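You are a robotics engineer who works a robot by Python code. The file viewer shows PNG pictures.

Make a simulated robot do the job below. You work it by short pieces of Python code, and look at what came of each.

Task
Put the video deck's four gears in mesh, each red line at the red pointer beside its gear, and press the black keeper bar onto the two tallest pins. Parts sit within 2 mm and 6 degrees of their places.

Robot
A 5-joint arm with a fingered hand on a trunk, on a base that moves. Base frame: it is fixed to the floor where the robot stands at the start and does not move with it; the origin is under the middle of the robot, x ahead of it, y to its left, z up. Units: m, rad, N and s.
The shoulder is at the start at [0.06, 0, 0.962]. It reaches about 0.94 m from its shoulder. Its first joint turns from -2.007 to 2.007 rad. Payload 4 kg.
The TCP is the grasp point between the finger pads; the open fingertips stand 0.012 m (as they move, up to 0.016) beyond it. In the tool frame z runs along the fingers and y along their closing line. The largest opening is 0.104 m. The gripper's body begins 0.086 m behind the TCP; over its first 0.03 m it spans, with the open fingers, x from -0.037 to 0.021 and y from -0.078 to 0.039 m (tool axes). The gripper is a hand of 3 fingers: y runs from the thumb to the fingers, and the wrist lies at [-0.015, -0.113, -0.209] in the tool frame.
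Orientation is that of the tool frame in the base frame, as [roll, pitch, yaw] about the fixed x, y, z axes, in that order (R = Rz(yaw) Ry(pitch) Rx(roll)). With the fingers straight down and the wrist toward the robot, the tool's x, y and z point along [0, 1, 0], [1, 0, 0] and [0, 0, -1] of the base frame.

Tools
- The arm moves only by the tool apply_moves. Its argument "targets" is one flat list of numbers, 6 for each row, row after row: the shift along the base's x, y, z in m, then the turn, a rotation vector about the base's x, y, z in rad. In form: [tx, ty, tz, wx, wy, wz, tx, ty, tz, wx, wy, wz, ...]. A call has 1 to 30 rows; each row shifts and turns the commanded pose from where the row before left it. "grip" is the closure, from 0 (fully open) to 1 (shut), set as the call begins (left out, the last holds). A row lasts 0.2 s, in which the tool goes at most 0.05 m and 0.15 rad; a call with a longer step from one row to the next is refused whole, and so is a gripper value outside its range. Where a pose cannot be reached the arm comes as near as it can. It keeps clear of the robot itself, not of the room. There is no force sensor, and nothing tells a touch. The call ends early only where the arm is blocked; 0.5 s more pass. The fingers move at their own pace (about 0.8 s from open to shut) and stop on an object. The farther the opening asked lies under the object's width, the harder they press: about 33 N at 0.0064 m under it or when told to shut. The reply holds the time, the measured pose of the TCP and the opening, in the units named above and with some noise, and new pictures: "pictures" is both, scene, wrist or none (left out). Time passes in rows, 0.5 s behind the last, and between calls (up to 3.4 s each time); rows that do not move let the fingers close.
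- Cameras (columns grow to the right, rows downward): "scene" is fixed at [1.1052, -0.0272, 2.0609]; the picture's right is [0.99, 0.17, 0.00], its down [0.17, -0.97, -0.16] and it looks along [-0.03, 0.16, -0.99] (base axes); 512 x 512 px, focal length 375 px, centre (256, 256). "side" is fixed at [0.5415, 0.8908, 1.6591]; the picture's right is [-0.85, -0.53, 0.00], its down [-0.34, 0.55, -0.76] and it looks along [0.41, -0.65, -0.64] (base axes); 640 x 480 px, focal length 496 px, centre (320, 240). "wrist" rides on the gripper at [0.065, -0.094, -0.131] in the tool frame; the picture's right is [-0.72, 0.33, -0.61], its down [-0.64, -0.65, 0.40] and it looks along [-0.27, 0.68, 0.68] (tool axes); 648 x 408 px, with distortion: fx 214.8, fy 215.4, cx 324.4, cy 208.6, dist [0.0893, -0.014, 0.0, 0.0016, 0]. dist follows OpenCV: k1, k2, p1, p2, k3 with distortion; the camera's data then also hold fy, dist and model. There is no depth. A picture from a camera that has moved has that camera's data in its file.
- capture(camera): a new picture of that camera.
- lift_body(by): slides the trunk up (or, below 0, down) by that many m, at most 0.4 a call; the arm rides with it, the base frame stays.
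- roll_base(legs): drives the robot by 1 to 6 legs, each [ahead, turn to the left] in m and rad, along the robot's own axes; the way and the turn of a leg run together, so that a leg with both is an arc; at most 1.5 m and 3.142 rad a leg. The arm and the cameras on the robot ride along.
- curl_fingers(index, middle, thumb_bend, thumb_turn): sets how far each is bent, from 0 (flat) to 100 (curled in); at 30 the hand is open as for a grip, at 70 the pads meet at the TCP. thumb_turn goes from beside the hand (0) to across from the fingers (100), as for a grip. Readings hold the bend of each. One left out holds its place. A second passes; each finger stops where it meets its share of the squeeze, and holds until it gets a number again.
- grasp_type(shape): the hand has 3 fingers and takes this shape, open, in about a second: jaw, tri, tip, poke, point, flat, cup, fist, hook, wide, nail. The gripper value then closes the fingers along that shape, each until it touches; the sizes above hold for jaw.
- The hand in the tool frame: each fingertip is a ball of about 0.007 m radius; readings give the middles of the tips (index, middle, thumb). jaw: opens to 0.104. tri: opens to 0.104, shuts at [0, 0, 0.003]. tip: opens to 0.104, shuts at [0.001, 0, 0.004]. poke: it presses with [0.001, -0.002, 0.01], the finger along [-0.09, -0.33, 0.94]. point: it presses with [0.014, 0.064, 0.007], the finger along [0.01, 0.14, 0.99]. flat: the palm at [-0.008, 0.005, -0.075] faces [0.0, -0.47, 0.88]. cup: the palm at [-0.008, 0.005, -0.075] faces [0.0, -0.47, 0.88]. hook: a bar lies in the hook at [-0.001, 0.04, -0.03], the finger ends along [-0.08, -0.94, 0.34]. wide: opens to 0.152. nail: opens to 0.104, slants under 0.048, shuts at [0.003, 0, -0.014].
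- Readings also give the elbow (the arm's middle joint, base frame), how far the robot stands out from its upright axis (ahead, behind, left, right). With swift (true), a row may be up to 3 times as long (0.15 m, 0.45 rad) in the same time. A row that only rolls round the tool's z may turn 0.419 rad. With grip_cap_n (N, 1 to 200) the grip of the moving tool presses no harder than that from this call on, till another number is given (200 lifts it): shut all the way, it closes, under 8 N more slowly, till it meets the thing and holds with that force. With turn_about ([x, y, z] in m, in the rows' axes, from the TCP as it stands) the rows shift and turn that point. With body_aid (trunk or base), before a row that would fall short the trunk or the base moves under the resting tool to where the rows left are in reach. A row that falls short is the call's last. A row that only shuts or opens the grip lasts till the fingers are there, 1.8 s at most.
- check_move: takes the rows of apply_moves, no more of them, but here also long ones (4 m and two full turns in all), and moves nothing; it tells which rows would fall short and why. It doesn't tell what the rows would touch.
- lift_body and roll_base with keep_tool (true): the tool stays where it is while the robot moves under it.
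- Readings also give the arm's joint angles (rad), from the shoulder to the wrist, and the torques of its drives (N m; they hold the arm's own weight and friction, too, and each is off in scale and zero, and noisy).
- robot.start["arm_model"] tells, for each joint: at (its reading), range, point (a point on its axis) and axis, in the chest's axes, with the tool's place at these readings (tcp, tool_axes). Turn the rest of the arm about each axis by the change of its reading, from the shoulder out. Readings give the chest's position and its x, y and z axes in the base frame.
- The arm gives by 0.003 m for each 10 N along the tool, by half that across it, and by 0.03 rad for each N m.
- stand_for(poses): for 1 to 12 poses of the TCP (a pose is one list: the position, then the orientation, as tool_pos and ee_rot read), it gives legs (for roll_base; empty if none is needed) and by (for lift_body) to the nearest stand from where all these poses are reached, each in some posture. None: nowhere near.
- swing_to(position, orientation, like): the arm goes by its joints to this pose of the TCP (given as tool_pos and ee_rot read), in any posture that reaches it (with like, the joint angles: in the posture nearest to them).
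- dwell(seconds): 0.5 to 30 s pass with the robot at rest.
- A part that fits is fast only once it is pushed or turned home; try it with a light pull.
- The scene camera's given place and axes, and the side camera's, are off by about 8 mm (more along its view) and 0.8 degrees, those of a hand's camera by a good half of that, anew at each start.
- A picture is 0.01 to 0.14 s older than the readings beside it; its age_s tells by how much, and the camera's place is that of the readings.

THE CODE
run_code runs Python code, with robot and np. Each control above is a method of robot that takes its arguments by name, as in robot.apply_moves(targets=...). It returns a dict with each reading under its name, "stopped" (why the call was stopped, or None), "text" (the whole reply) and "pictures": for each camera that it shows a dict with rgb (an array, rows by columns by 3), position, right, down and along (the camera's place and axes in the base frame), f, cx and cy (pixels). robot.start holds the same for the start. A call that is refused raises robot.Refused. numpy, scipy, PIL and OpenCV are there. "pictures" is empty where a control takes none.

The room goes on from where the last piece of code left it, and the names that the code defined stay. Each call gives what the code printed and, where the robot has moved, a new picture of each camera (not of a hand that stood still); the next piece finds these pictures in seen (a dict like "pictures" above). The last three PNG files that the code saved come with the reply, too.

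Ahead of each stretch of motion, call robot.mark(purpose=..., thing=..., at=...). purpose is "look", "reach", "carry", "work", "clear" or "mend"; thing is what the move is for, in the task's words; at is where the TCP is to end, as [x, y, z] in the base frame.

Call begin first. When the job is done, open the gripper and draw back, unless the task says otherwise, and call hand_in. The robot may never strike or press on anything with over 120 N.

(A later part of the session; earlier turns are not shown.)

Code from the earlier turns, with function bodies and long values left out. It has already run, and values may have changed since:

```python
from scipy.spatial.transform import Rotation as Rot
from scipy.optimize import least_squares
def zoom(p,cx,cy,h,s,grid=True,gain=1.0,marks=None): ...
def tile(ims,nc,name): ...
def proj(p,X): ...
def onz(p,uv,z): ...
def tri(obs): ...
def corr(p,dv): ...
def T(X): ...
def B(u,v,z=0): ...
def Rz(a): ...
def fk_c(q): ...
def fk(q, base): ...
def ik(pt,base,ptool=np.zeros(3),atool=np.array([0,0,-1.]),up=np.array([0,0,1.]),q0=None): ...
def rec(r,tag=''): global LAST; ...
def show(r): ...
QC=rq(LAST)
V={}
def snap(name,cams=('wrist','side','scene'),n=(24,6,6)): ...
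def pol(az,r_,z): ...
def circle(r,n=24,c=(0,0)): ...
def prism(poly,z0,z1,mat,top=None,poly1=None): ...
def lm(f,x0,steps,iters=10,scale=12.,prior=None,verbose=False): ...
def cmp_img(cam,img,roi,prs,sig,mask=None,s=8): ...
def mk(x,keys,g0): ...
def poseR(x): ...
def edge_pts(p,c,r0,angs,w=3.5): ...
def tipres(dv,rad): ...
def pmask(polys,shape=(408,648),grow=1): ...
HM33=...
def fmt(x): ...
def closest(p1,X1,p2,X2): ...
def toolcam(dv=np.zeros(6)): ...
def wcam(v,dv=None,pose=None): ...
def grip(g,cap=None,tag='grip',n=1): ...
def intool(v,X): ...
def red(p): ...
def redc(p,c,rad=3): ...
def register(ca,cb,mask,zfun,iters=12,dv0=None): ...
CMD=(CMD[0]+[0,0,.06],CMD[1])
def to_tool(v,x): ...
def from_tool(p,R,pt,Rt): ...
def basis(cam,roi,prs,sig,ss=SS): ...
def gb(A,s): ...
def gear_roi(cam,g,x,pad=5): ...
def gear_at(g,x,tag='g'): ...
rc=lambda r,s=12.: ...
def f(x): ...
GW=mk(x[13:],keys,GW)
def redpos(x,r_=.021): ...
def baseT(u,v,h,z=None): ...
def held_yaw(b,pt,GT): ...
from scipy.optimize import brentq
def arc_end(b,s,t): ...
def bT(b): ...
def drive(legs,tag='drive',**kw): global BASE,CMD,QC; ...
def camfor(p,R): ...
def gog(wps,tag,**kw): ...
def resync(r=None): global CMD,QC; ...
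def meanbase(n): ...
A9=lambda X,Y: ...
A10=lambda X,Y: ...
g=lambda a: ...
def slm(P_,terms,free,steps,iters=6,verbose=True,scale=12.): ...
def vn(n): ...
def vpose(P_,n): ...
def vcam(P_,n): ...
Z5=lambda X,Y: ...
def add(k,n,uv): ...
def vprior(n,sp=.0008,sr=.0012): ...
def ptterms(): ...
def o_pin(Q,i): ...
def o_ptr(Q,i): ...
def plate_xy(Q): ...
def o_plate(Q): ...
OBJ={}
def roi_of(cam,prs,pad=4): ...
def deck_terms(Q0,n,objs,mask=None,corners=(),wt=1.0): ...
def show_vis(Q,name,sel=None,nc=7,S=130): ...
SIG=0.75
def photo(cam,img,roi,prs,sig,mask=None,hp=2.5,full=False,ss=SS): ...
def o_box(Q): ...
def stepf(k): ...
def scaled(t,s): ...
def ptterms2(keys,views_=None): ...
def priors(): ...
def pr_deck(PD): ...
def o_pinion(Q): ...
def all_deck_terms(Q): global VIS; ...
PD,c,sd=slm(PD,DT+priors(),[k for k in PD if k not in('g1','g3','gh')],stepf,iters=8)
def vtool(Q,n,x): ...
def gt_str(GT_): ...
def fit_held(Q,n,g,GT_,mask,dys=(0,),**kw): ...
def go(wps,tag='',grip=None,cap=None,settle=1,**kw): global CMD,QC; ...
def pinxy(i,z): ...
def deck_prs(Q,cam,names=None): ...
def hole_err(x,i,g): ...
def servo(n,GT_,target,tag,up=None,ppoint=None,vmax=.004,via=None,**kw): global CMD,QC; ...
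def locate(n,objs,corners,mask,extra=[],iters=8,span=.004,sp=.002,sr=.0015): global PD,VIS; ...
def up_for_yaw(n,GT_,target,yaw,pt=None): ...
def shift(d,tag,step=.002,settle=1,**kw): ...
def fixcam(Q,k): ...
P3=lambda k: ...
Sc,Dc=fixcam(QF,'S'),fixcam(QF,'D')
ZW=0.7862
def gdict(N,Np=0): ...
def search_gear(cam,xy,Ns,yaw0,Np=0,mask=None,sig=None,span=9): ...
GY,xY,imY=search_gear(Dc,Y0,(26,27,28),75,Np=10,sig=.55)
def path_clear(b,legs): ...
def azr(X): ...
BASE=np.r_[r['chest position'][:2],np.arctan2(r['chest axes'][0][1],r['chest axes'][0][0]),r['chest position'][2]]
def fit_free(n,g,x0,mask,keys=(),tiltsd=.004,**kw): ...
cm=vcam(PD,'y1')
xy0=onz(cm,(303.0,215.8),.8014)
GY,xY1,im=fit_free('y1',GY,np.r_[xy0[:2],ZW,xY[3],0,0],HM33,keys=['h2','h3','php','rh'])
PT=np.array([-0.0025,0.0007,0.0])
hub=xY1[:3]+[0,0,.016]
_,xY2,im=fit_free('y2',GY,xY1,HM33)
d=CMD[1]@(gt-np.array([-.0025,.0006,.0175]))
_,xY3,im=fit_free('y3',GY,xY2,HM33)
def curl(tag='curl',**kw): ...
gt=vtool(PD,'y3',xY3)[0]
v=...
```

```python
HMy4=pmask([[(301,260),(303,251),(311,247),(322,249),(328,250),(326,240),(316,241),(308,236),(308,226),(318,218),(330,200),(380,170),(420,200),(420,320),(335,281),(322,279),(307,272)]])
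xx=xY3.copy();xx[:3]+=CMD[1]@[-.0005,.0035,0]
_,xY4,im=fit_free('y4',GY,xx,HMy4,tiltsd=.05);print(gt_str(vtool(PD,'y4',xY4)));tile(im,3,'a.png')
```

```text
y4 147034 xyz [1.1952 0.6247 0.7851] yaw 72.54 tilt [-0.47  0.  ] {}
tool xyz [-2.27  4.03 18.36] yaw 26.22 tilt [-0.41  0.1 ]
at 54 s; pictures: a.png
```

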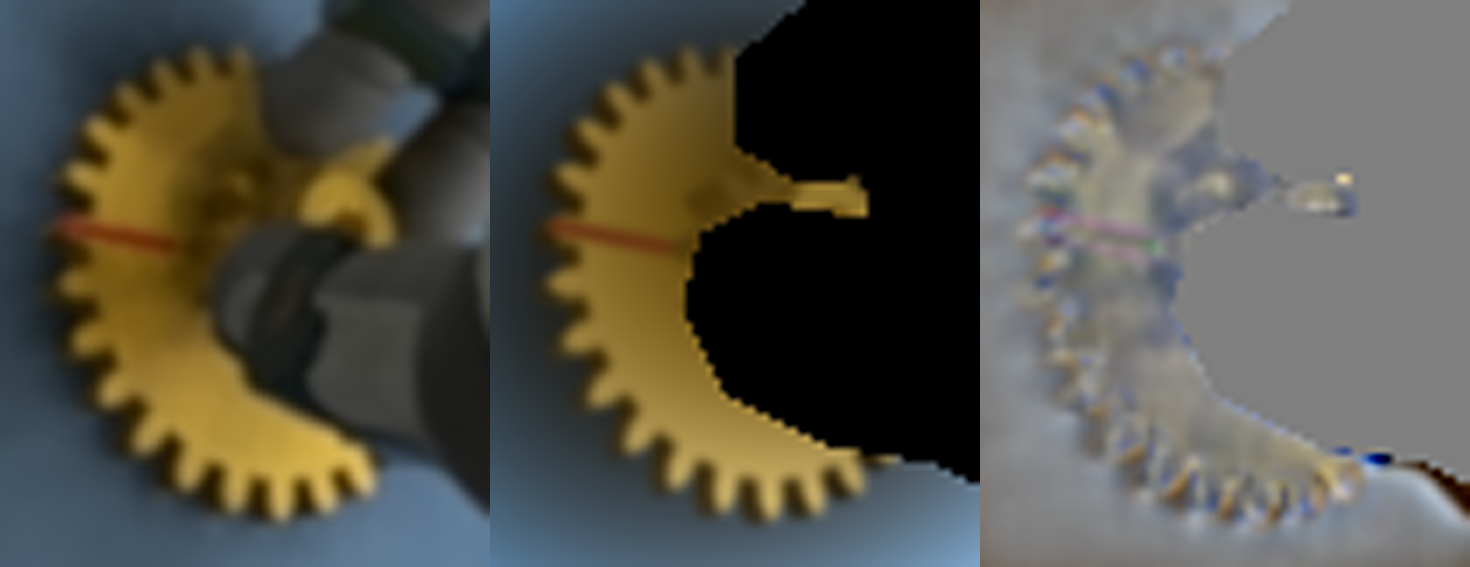

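```python
robot.mark(purpose='mend',thing='yellow gear',at=[1.196,0.626,0.804])
gt=vtool(PD,'y4',xY4)[0];d=CMD[1]@(gt-np.array([-.0024,.0009,.0180]));print(d)
r=rec(robot.apply_moves(targets=[0.0]*6+[float(a) for a in d]+[0.0]*3,grip=0.76),'y5');CMD=(CMD[0]+d,CMD[1]);QC=ik(CMD[0],BASE,q0=QC)[0];show(r);print(r['fingertips'])
v5=snap('y5');_,xY5,im=fit_free('y5',GY,xY4,HM33*HMy4);print(gt_str(vtool(PD,'y5',xY5)))
r=grip(0.945,7)
v=snap('y6')
tile([zoom(v5['wrist'],305,255,45,9),zoom(v['wrist'],305,255,45,9)],2,'a.png')
```

```text
[ 0.0023 -0.0021 -0.0004]
t 55.3 pos [1.1969, 0.6282, 0.804] T [0.4364 0.4243 0.804 ] rot [-3.14, 0.004, 0.805] w 0.0261 stopped None
  q [ 1.361  0.955  1.045  0.497 -0.005] tau [ -1.03 -22.64  -8.54  -0.68   0.04] base [0.5989, 1.1063, 0.593] chest [0.5969, 1.1038, 0.9611]
[[0.0064, 0.0203, 0.004], [-0.0114, 0.0205, 0.0038], [0.0002, -0.0196, 0.0025]]
y5 300576 xyz [1.1955 0.6248 0.7851] yaw 72.70 tilt [ 0.05 -0.11] {}
tool xyz [-2.15  1.19 18.42] yaw 26.47 tilt [-0.13 -0.29]
t 56.8 pos [1.1966, 0.6283, 0.8044] T [0.4361 0.4244 0.8044] rot [-3.14, 0.002, 0.807] w 0.0065 stopped None
  q [ 1.361  0.955  1.047  0.496 -0.007] tau [ -0.66 -22.15  -7.4   -0.51  -0.03] base [0.5989, 1.1063, 0.593] chest [0.5967, 1.1039, 0.9612]
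  tips [[0.0053, 0.0078, 0.0042], [-0.0112, 0.0089, 0.0041], [0.001, -0.0124, 0.0029]] [70.0, 68.0, 66.0, 100.0]
at 57 s; pictures: scene, wrist, side, a.png
```

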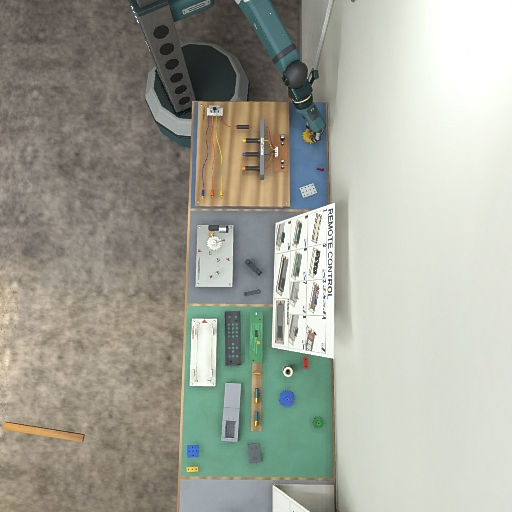

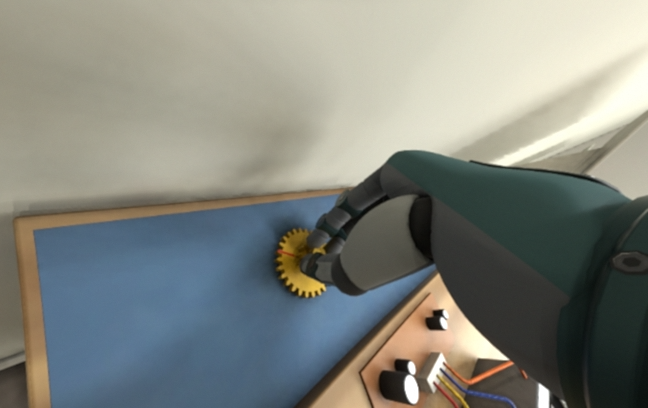

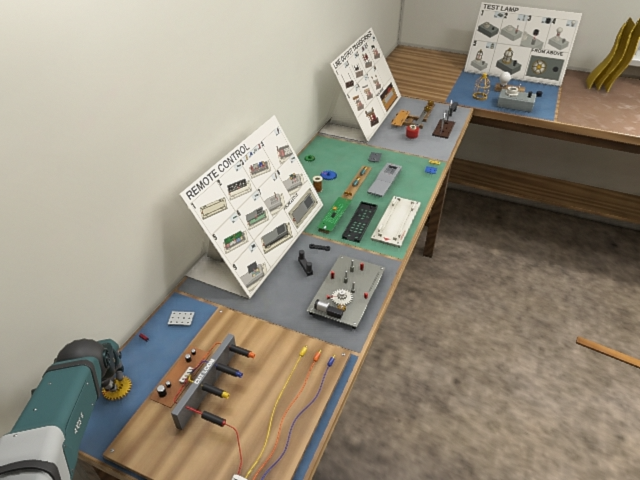

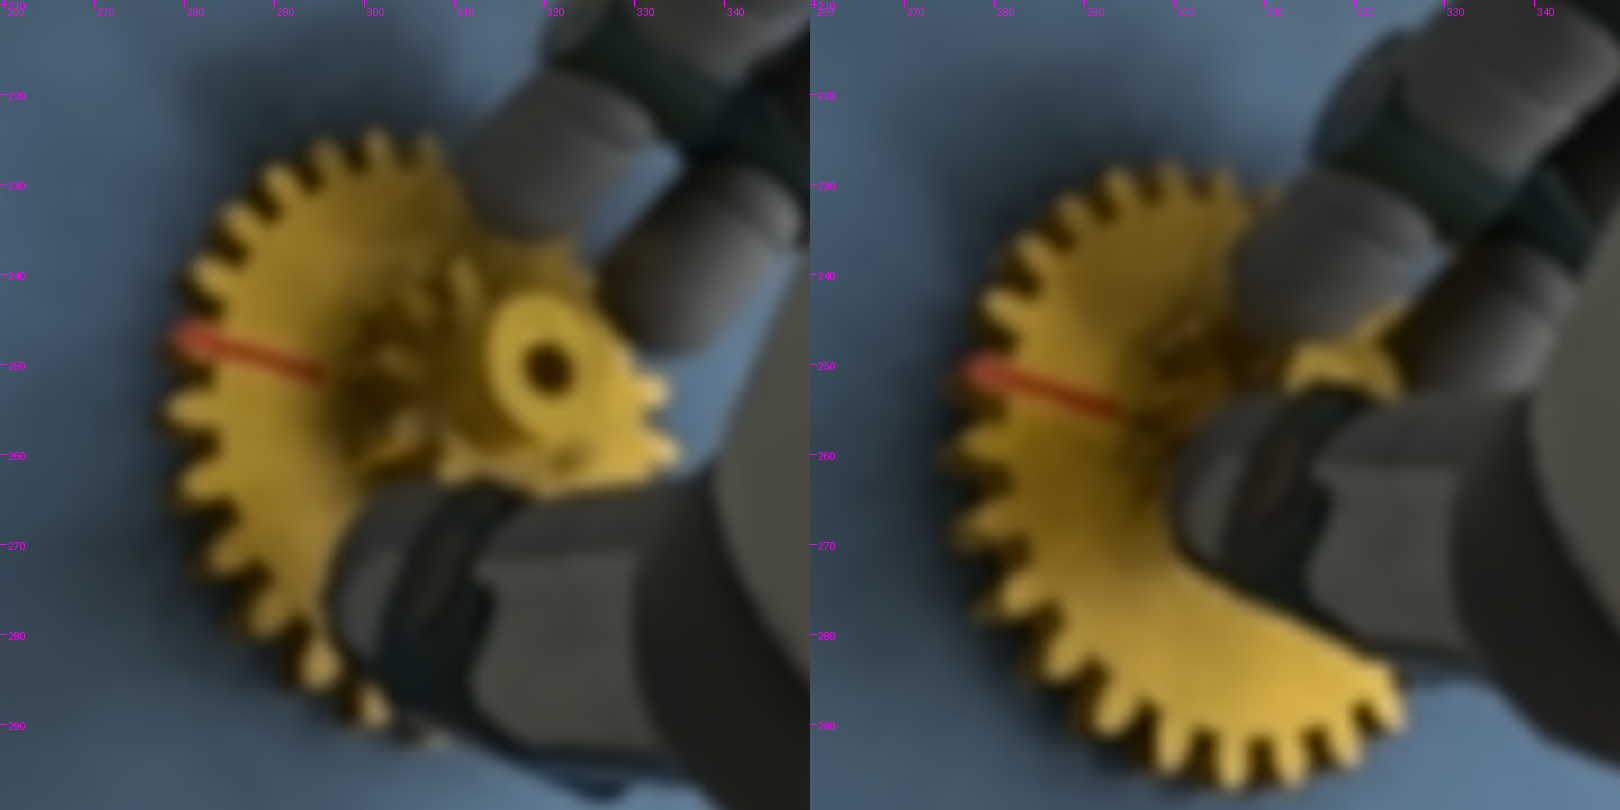

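```python
robot.mark(purpose='carry',thing='yellow gear',at=[0.9126,0.147,0.83])
az,r_=azr(CMD[0]);z0_=CMD[0][2]
r=go([CMD[0]+[0,0,.012],pol(az,r_-.005,z0_+.04)],'y7',vmax=.014)
v=snap('y7')
HMy=pmask([[(298,265),(300,255),(305,247),(305,237),(312,229),(316,218),(330,200),(380,170),(420,200),(420,320),(335,284),(322,281),(303,274)]])
G6=(np.array([-.0035,-.0009,.0184]),vtool(PD,'y4',xY4)[1]@Rz(np.radians(-7)))
G6,x_,im6=fit_held(PD,'y6',GY,G6,HMy,dys=(0,-3,3))
GT,x_,im=fit_held(PD,'y7',GY,G6,HMy,dys=(0,-3,3));tile(im6+im,3,'a.png')
```

```text
t 58.3 pos [1.1923, 0.6308, 0.8434] T [0.4323 0.4276 0.8434] rot [-3.138, 0.002, 0.806] w 0.007 stopped None
  q [ 1.363  0.89   1.052  0.555 -0.007] tau [ -0.85 -22.41  -8.84  -0.73   0.05] base [0.5989, 1.1063, 0.593] chest [0.5967, 1.1039, 0.9611]
  rows 5 err mm [-1.1 -0.5  3. ] by joints [-2.1 -1.5  1.9] rot [-0.12  0.23  0.15] tips [[0.0053, 0.0078, 0.0042], [-0.0127, 0.0091, 0.0037], [-0.0003, -0.0114, 0.0022]] [70.0, 69.0, 66.0, 100.0]
y6 147449 xyz [1.1932 0.6272 0.7848] yaw 67.16 tilt [1.25 0.2 ] tool xyz [-1.83 -1.69 17.95] yaw 20.84 tilt [ 0.87 -1.01]
y7 135311 xyz [1.1887 0.6297 0.8232] yaw 70.25 tilt [4.86 1.6 ] tool xyz [-1.72 -1.79 19.11] yaw 24.05 tilt [ 4.44 -2.64]
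at 58 s; pictures: scene, wrist, side, a.png
```

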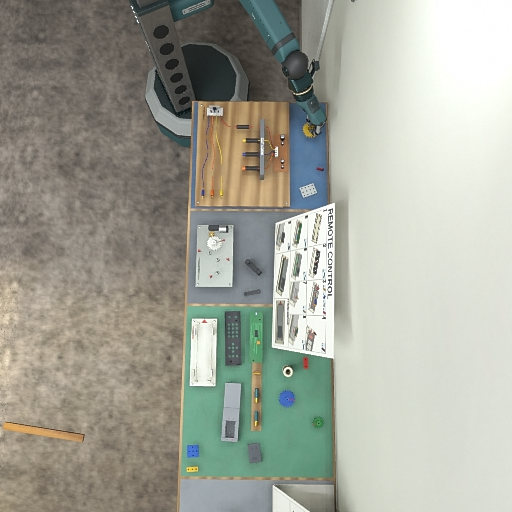

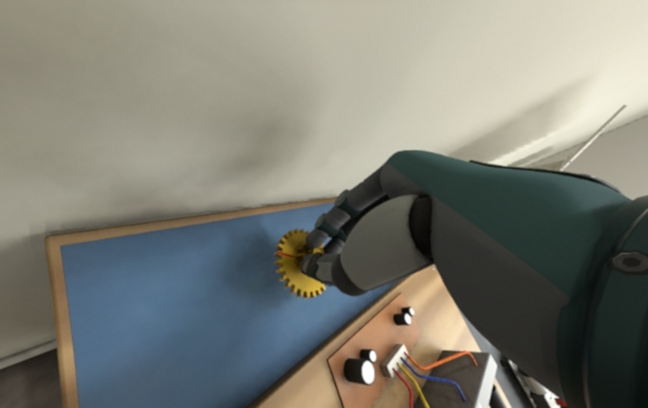

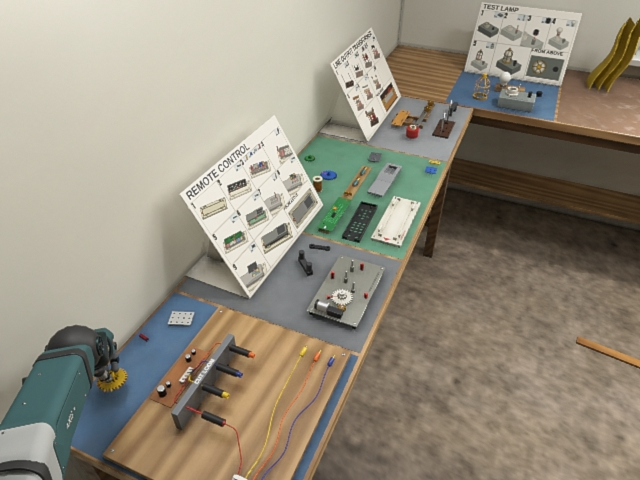

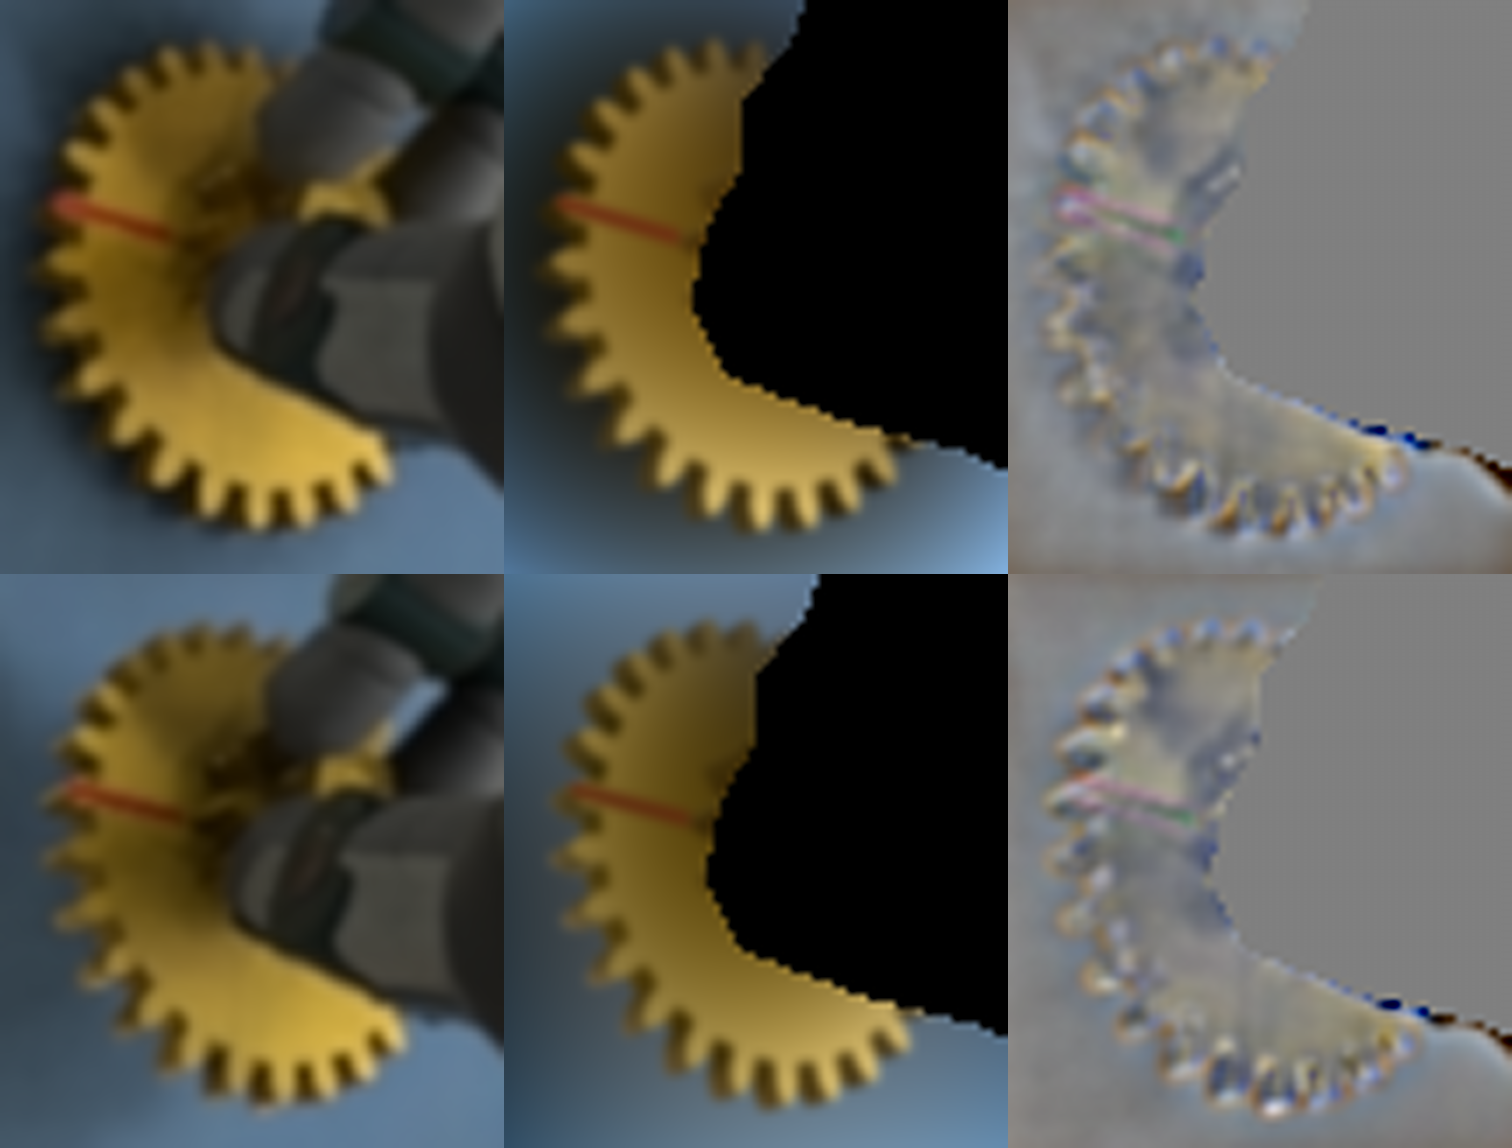

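```python
X,e=tri([(Sc,(262.3,119.0)),(Dc,(174.5,413.5))]);print('panel top',T(X),e)
print(T(onz(Dc,[(174.5,413.5)],.86)),T(onz(Dc,[(180,429)],.794)))
h=bT(BASE)[2]
r=go([pol(az-2,r_-.05,.905),pol(az-10,.62,.93),pol(h-102,.55,.93)],'y8',vmax=.04)
v=snap('y8');GT,x_,im=fit_held(PD,'y8',GY,GT,HMy,dys=(0,-2,2));tile(im,3,'a.png')
pin2=pinxy(2,.83)
for u in(-.29,-.27):
    for vv in(-.45,-.5,-.55,-.6):
        y,q,e=held_yaw(baseT(u,vv,97),pin2,GT);print(u,vv,round(y,1),q,round(e,4))
```

```text
panel top [0.2602 0.4549 0.8459] [array([-0.43,  0.27]), array([-0.98, -0.07])]
[0.2512 0.4604 0.86  ] [0.2571 0.4549 0.794 ]
t 61.6 pos [0.8532, 0.6281, 0.9324] T [0.0973 0.4803 0.9324] rot [3.137, 0.003, 0.362] w 0.0063 stopped None
  q [ 1.808  0.216  1.876  0.4   -0.007] tau [ -0.44 -13.02  -8.    -0.86  -0.03] base [0.5989, 1.1063, 0.593] chest [0.5966, 1.1039, 0.9611]
  rows 14 err mm [0.9 0.8 2.4] by joints [-0.5  0.   1.5] rot [-0.28  0.16  0.31] tips [[0.0053, 0.0078, 0.0042], [-0.0117, 0.0088, 0.0045], [-0.0001, -0.0126, 0.0024]] [69.0, 69.0, 66.0, 100.0]
y8 295775 xyz [0.8494 0.6285 0.9124] yaw 47.98 tilt [3.75 0.18] tool xyz [-1.81 -2.08 19.11] yaw 27.28 tilt [ 3.78 -1.41]
-0.29 -0.45 173.0 [ 0.9133  0.2959  2.0592  0.0742 -0.0376] 0.0
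-0.29 -0.5 176.6 [ 0.8514  0.3836  1.9255  0.1203 -0.0376] 0.0
-0.29 -0.55 179.7 [ 0.797   0.4773  1.7757  0.1764 -0.0376] 0.0
-0.29 -0.6 -177.6 [ 0.7492  0.5789  1.6064  0.244  -0.0376] 0.0
-0.27 -0.45 174.6 [ 0.8864  0.2634  2.107   0.0589 -0.0376] 0.0
-0.27 -0.5 178.1 [ 0.8248  0.3531  1.9728  0.1035 -0.0376] 0.0
-0.27 -0.55 -178.8 [ 0.7711  0.448   1.8232  0.1581 -0.0376] 0.0
-0.27 -0.6 -176.1 [ 0.724   0.55    1.6553  0.2241 -0.0376] 0.0
at 62 s; pictures: scene, wrist, side, a.png
```

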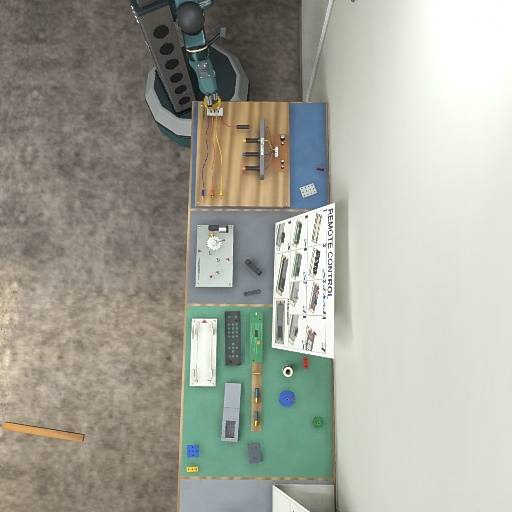

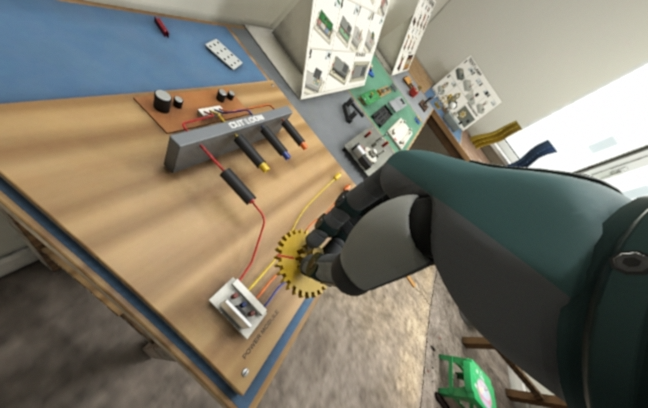

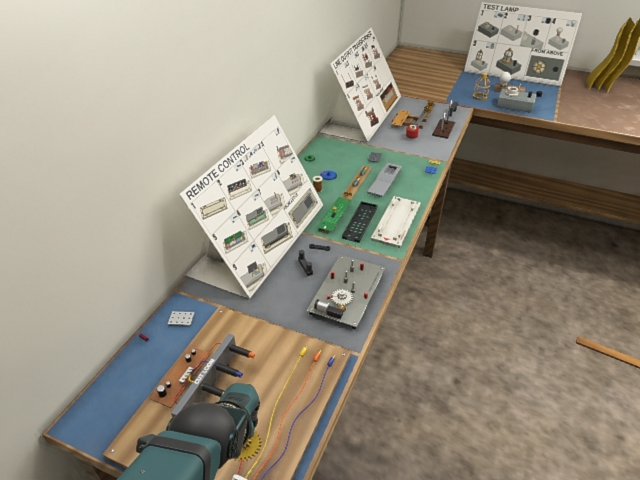

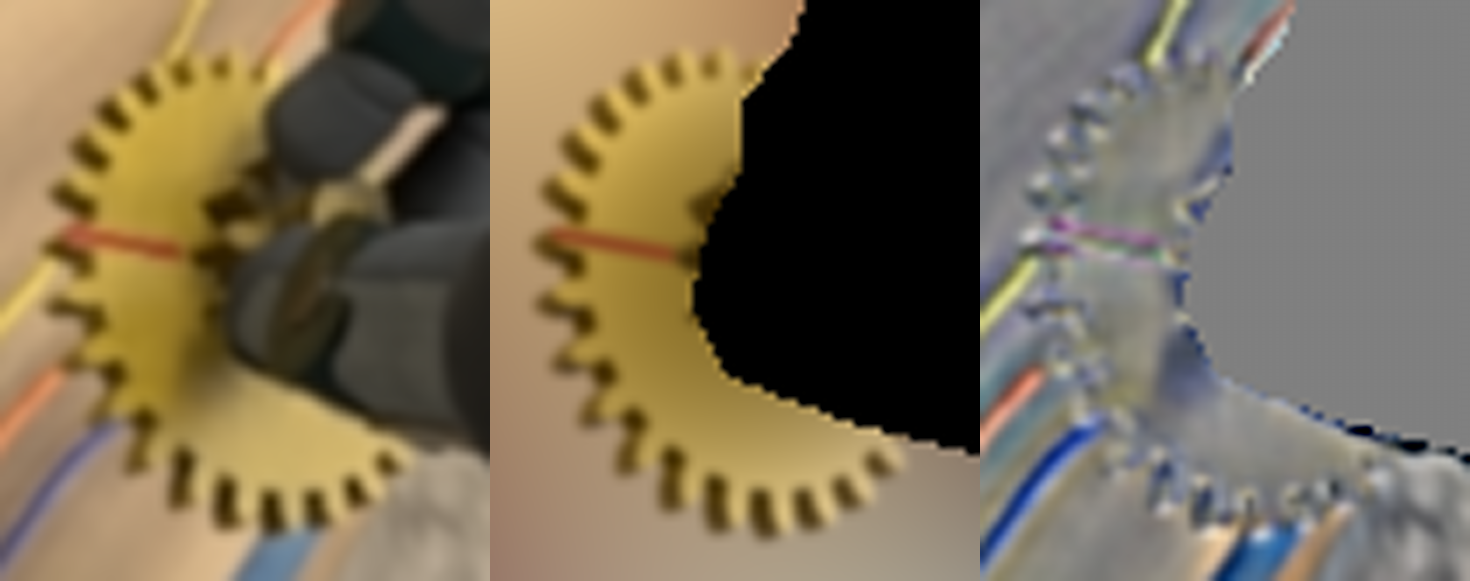

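```python
def fin(x): return arc_end(arc_end(BASE,x[0],x[1]),x[2],0)
o=least_squares(lambda x:np.r_[(bT(fin(x))[:2]-[-.285,-.50])*100,bT(fin(x))[2]-97.0],[-.765,1.27,-.9]);print(o.x,path_clear(BASE,[o.x[:2],(o.x[2],0)]))
legs=[tuple(o.x[:2]),(o.x[2]+.16,0)]
# where the hand passes
pc,_=fk_c(QC);b=BASE;tr=[]
for s,t in legs:
    for f_ in np.linspace(0,1,5): tr.append(T(fk(QC,arc_end(b,s*f_,t*f_))[0])[:2])
    b=arc_end(b,s,t)
print(np.round(tr,2).tolist())
r=drive(legs)
v=snap('y9');GT,x_,im=fit_held(PD,'y9',GY,GT,HMy,dys=(0,-2,2,4));tile(im,3,'a.png')
```

```text
[-0.7012  1.264  -0.9264] (array([0.408, 0.489]), array([-0.285, -0.5  , 97.   ]))
[[0.1, 0.48], [0.1, 0.46], [0.11, 0.45], [0.13, 0.44], [0.14, 0.43], [0.14, 0.43], [0.17, 0.24], [0.19, 0.05], [0.21, -0.14], [0.24, -0.33]]
t 69.1 pos [1.1184, -0.1661, 0.9317] T [ 0.2293 -0.3465  0.9317] rot [3.139, 0.004, 1.618] w 0.0045 stopped None
  q [ 1.808  0.216  1.876  0.4   -0.007] tau [ -0.94 -13.35  -8.2   -0.76   0.04] base [0.5858, -0.2628, 1.848] chest [0.5868, -0.2622, 0.962]
  expected [-0.3045 -0.3412 97.    ] chest [-0.3109 -0.3545 96.639 ] from tool [-0.3112 -0.3537 96.5752] ['cut short: leg 1'] [[0.0053, 0.0078, 0.0042], [-0.011, 0.0091, 0.0044], [-0.0001, -0.0126, 0.0024]]
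y9 308865 xyz [ 1.116  -0.1675  0.9144] yaw 119.99 tilt [1.03 2.56] tool xyz [-1.09 -2.83 18.01] yaw 27.23 tilt [ 2.71 -1.4 ]
at 69 s; pictures: scene, wrist, side, a.png
```

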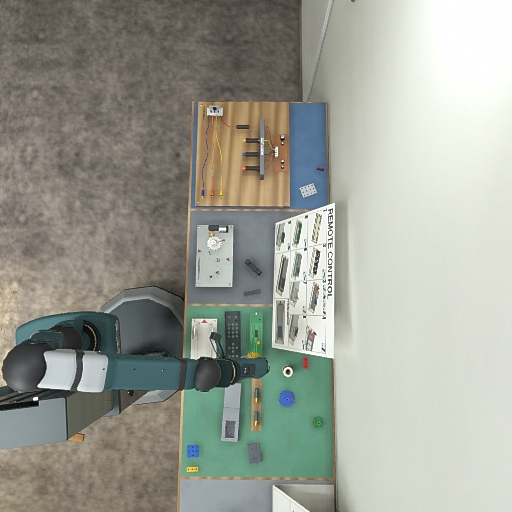

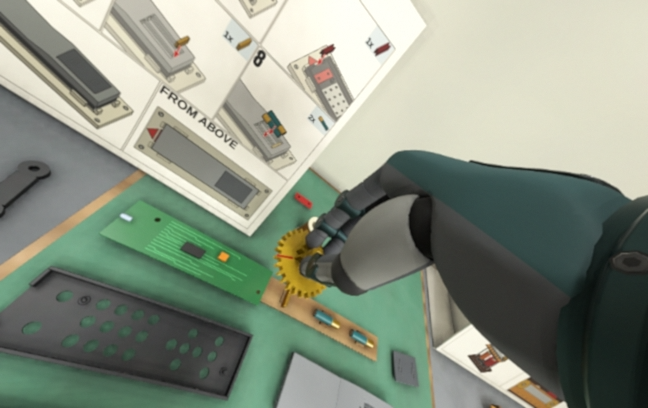

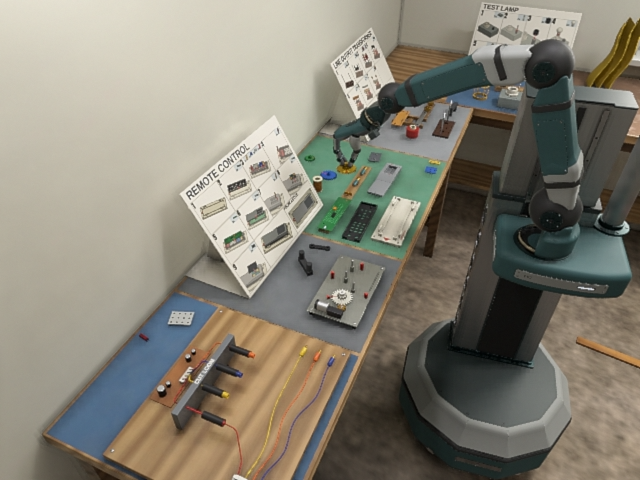

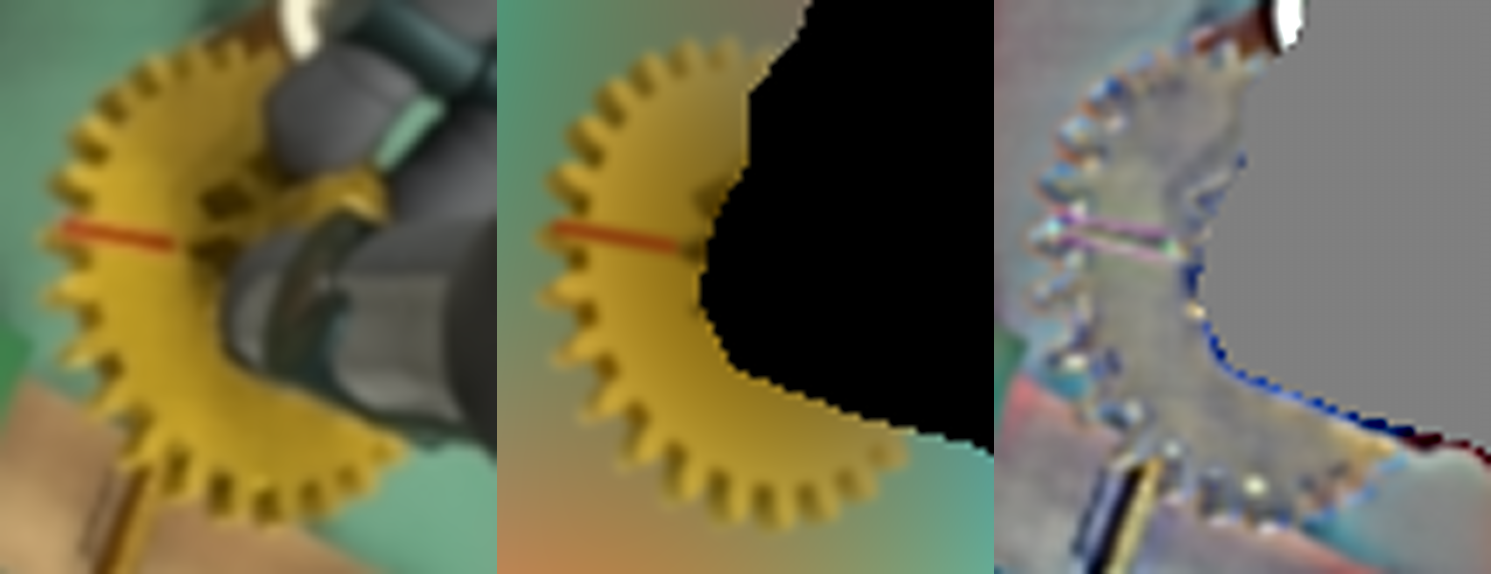

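```python
from scipy.spatial.transform import Rotation
def gt_mean(Gs): return (np.mean([g[0] for g in Gs],0),Rot.from_matrix(np.array([g[1] for g in Gs])).mean().as_matrix())
G8,_,_=fit_held(PD,'y8',GY,GT,HMy);GT=gt_mean([G8,GT]);print(gt_str(GT))
wrap=lambda a:(a+180)%360-180
s=brentq(lambda s:wrap(held_yaw(arc_end(BASE,s,0),pin2,GT)[0]-176.8),-.3,0);print(s,path_clear(BASE,[(s,0)]))
r=drive([(s,0)])
r=gog([B(.20,-.27,.895),B(.135,-.065,.862)],'y10',cyl=False,vmax=.045)
BASE=np.r_[r['chest position'][:2],np.arctan2(r['chest axes'][0][1],r['chest axes'][0][0]),r['chest position'][2]];QC=ik(CMD[0],BASE,atool=CMD[1].T@[0,0,1.],q0=QC)[0];CMD=fk(QC,BASE)
v=snap('y10');G_,x_,im=fit_held(PD,'y10',GY,GT,HMy,dys=(0,-2,2));tile(im,3,'a.png');print(held_yaw(BASE,pin2,G_))
```

```text
y8 309580 xyz [0.8495 0.629  0.913 ] yaw 48.01 tilt [3.92 0.08] tool xyz [-1.52 -2.43 18.5 ] yaw 27.31 tilt [ 3.89 -1.56]
tool xyz [-1.31 -2.63 18.25] yaw 27.27 tilt [ 3.3  -1.48]
-0.15225724351876183 (array([0.888, 0.479]), array([-0.2933, -0.5058, 96.639 ]))
t 70.7 pos [1.1598, -0.3092, 0.9325] T [ 0.2467 -0.4945  0.9325] rot [3.138, 0.004, 1.621] w 0.0045 stopped None
  q [ 1.808  0.216  1.876  0.4   -0.007] tau [ -1.1  -13.33  -8.27  -0.76   0.04] base [0.6271, -0.4076, 1.854] chest [0.6288, -0.409, 0.9606]
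  expected [-0.2933 -0.5058 96.639 ] chest [-0.2934 -0.5062 96.9491] from tool [-0.2937 -0.5033 96.7474] [] [[0.0053, 0.0078, 0.0042], [-0.011, 0.0091, 0.0044], [-0.0001, -0.0126, 0.0024]]
t 73.7 pos [0.9808, 0.0991, 0.8815] T [ 0.1368 -0.0624  0.8815] rot [3.083, 0.03, 2.465] w 0.0045 stopped None
  q [ 0.995  0.346  1.871  0.218 -0.045] tau [ -1.22 -15.61  -7.73  -0.87   0.06] base [0.6271, -0.4076, 1.854] chest [0.6288, -0.4086, 0.9606]
  rows 14 err mm [1.8 0.5 1.2] by joints [ 1.5 -0.3  0.7] rot [-0.01 -0.24  0.11] tips [[0.0053, 0.0078, 0.0042], [-0.011, 0.0091, 0.0044], [-0.0001, -0.0126, 0.0024]] [69.0, 68.0, 67.0, 100.0]
y10 315307 xyz [0.9806 0.0963 0.8628] yaw 168.30 tilt [0.7  0.81] tool xyz [-0.74 -2.96 18.14] yaw 26.94 tilt [ 3.4  -2.75]
(np.float64(178.06670337400348), array([ 0.8464,  0.4043,  1.891 ,  0.1395, -0.0738]), np.float64(2.220446049250313e-16))
at 74 s; pictures: scene, wrist, side, a.png
```

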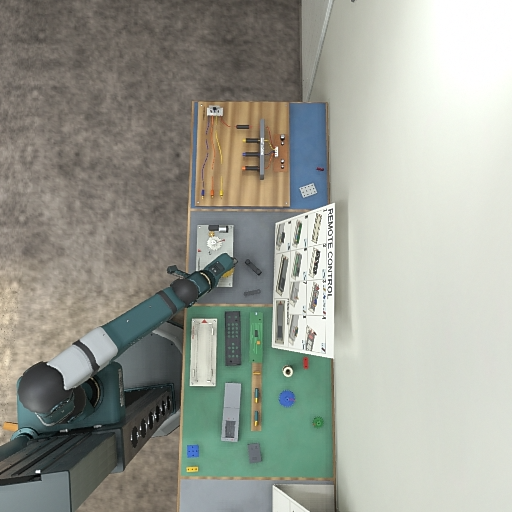

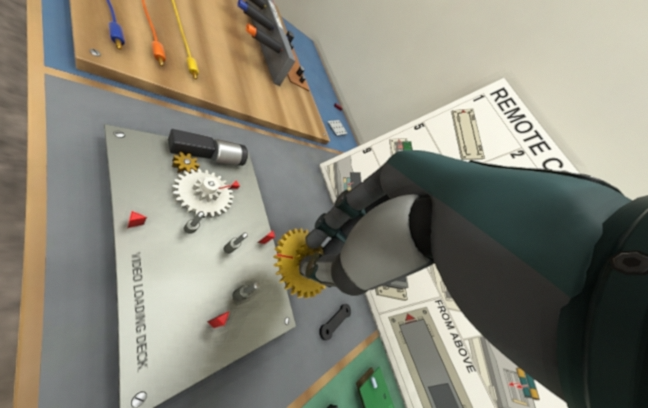

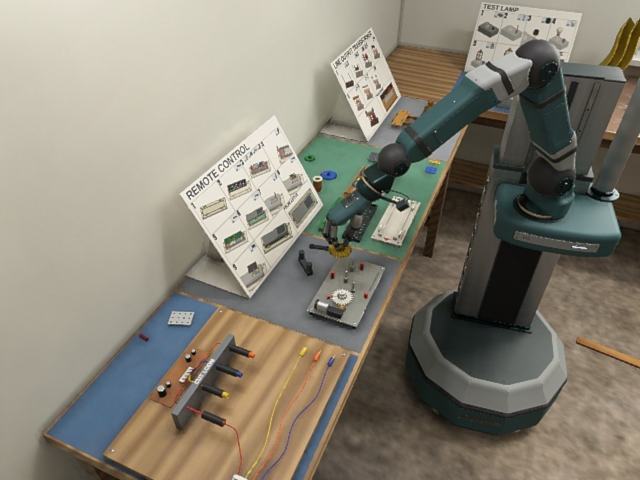

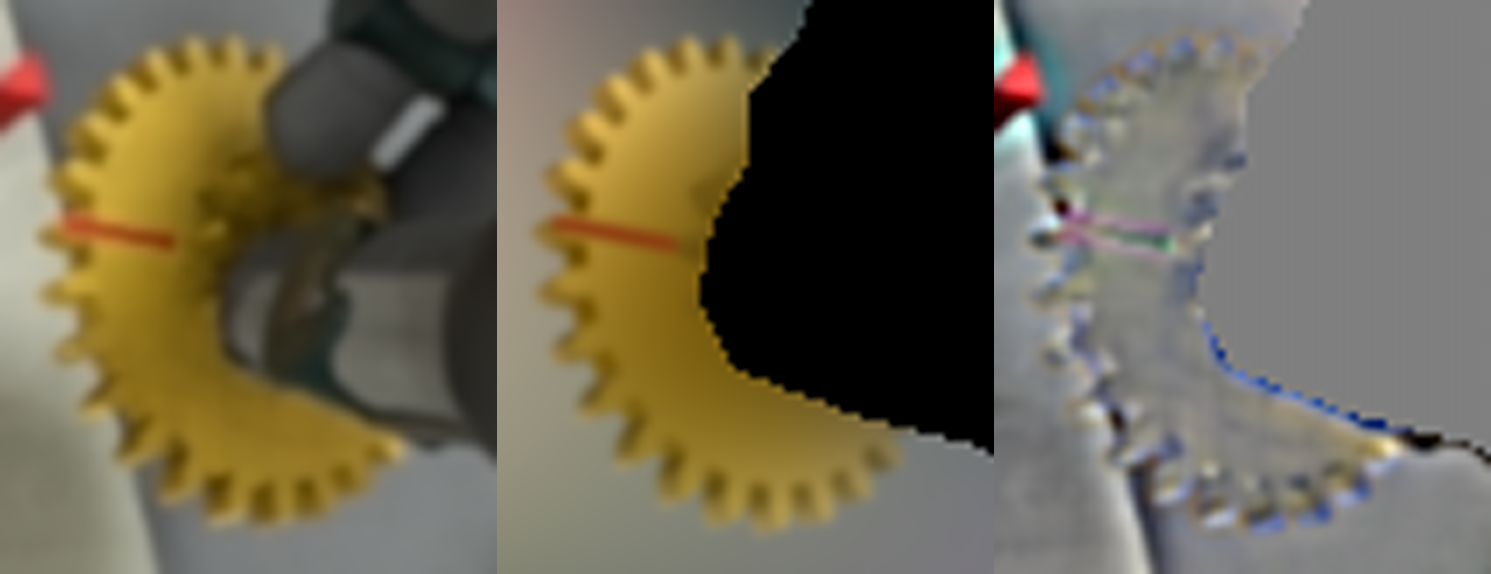

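```python
GT=gt_mean([GT,GT,G_])
ztip2=PD['z0']+PD['ht2']
r=gog([pinxy(2,.855)+[.008,-.008,0],pinxy(2,ztip2+.005+.0045)+[.0005,-.0015,0]],'y11',cyl=False,vmax=.02)
v=snap('y11');tile([zoom(v['wrist'],300,265,90,5),zoom(v['side'],350,282,30,15)],2,'a.png')
```

```text
t 75.5 pos [0.9116, 0.1488, 0.8592] T [ 0.0767 -0.0021  0.8592] rot [3.082, 0.038, 2.623] w 0.0045 stopped None
  q [ 0.85   0.386  1.887  0.164 -0.059] tau [ -1.04 -15.56  -7.37  -0.91   0.09] base [0.6271, -0.4076, 1.854] chest [0.6287, -0.4088, 0.9606]
  rows 7 err mm [-0.8  1.   2.7] by joints [ 0.3 -0.2  1.1] rot [-0.17 -0.23  0.33] tips [[0.0053, 0.0078, 0.0042], [-0.011, 0.0091, 0.0044], [-0.0001, -0.0126, 0.0024]] [69.0, 68.0, 67.0, 100.0]
at 75 s; pictures: scene, wrist, side, a.png
```

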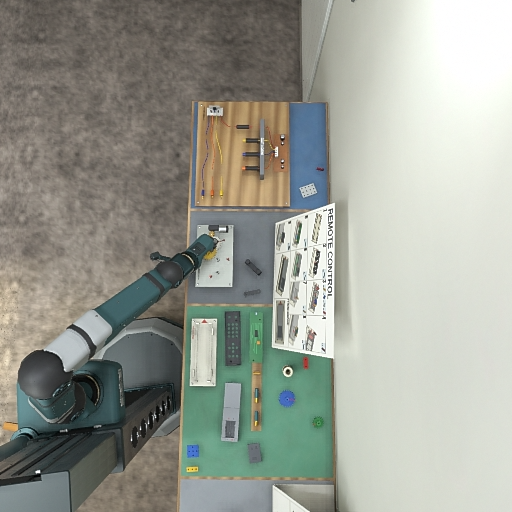

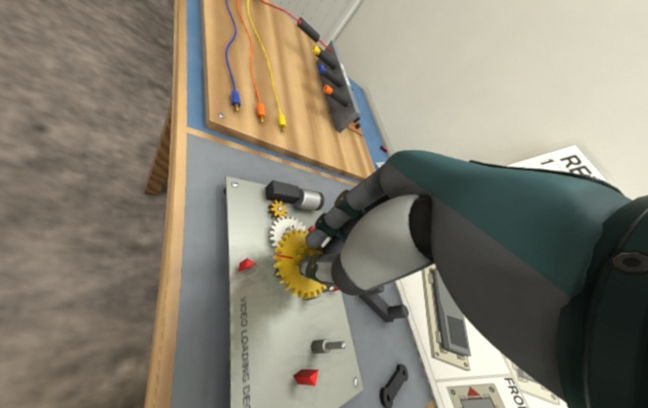

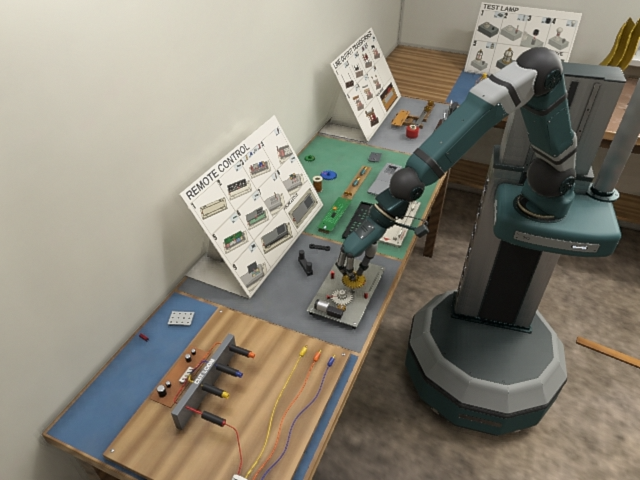

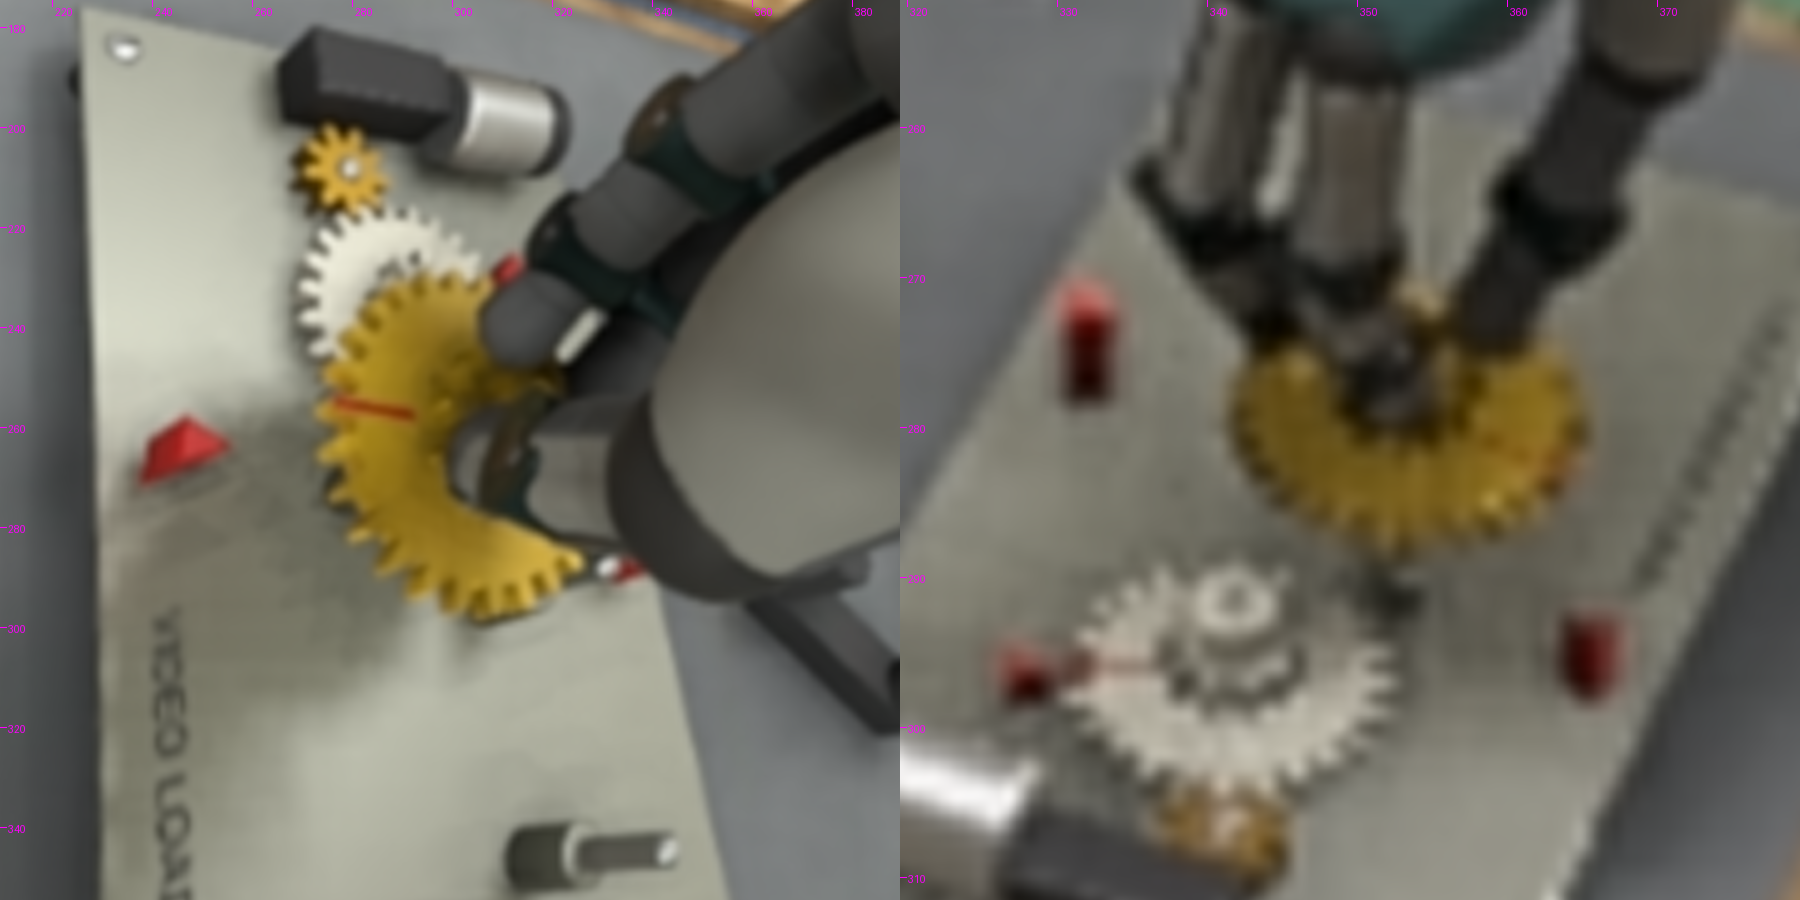

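```python
_vcam=vcam;_vn=vn
def vn(n): return _vn('side') if n.startswith('side:') else _vn(n)
def vcam(Q,n):
    if n.startswith('side:'):
        c=corr(Dc,np.array([Q[k] for k in vn(n)]));c['f32']=V[n[5:]]['side']['f32'];return c
    return _vcam(Q,n)
for k in vn('side:'): PD[k]=0.
SIGW=SIG
def sidestep(k): return 3e-4 if k[-1] in'012' else 2.5e-4
best=[]
for sg in(.45,.55,.65):
    SIG=sg;VIS=[];tm=deck_terms(PD,'side:start',[k for k in OBJ if k!='box'],None,(.25,.5,.75,1,1.5,3.3,3.7,0))+[scaled(vprior('side:',.003,.002),40)]
    Q,c,sd=slm(PD,tm,vn('side:'),sidestep,iters=8,verbose=False);print(sg,c,np.array([Q[k] for k in vn('side:')])*1e3);best.append((c,sg,Q))
c,SIGS,PD=min(best,key=lambda t:t[0]);SIG=SIGS;show_vis(PD,'a.png',nc=6,S=130);SIG=SIGW
print(proj(vcam(PD,'side:start'),pinxy(2,.83)),proj(Dc,pinxy(2,.83)))
# seated gears as deck objects
def add_gear(i,g,yaw):
    PD[f'ga{i}']=yaw;PD[f'gx{i}']=PD[f'x{i}'];PD[f'gy{i}']=PD[f'y{i}']
    def fn(Q):
        pr=gear_at(g,np.array([Q[f'gx{i}'],Q[f'gy{i}'],Q['z0']+Q[f'hc{i}']+.005,Q[f'ga{i}'],0,0]),'g%d'%i);z=Q['z0']+Q[f'hc{i}']+.005+g['h3']-g['h1'];t=Q['z0']+Q[f'ht{i}'];c=(Q[f'x{i}'],Q[f'y{i}'])
        return pr+[prism(circle(Q['rp'],12,c),z,max(t-Q['ch'],z+1e-4),'pin%d'%i,'tip%d'%i),prism(circle(Q['rp'],12,c),max(t-Q['ch'],z+1e-4),t,'tip%ds'%i,'tip%d'%i,circle(Q['rp']-Q['ch'],12,c))]
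    OBJ.pop(f'pin{i}',None);OBJ[f'gear{i}']=(fn,[f'ga{i}',f'gx{i}',f'gy{i}'])
GW['h2']=GW['h1']+.008;GW['h3']=GW['h1']+.016
add_gear(1,GW,np.radians(27.5))
HANDY=pmask([[(272,262),(276,242),(286,230),(300,227),(314,222),(330,193),(390,150),(420,148),(470,158),(560,172),(647,200),(647,407),(560,407),(440,272),(360,296),(326,294),(305,301),(280,286)]])
L2=(['ptr2','pin4','ptr4','pinion','gear1'],(1,1.15,3,3.2,3.45,3.7,2.85),HANDY)
locate('y11',*L2);show_vis(PD,'b.png',nc=6,S=150)
```

```text
0.45 389702.1183938795 [-0.0875 -0.3262  0.0922  0.2919 -0.0285 -0.0087]
0.55 400306.3733261404 [-0.075  -0.3518  0.0689  0.3178 -0.0372 -0.0163]
0.65 416301.52379013447 [-0.0265 -0.4024 -0.4078  0.1369 -0.1209 -0.0433]
[[353.444  281.7349]] [[353.4849 281.7597]]
y11 cam corr [-0.78  1.76  1.55 -0.46  0.57  0.69] 511571
at 75 s; pictures: a.png, b.png
```

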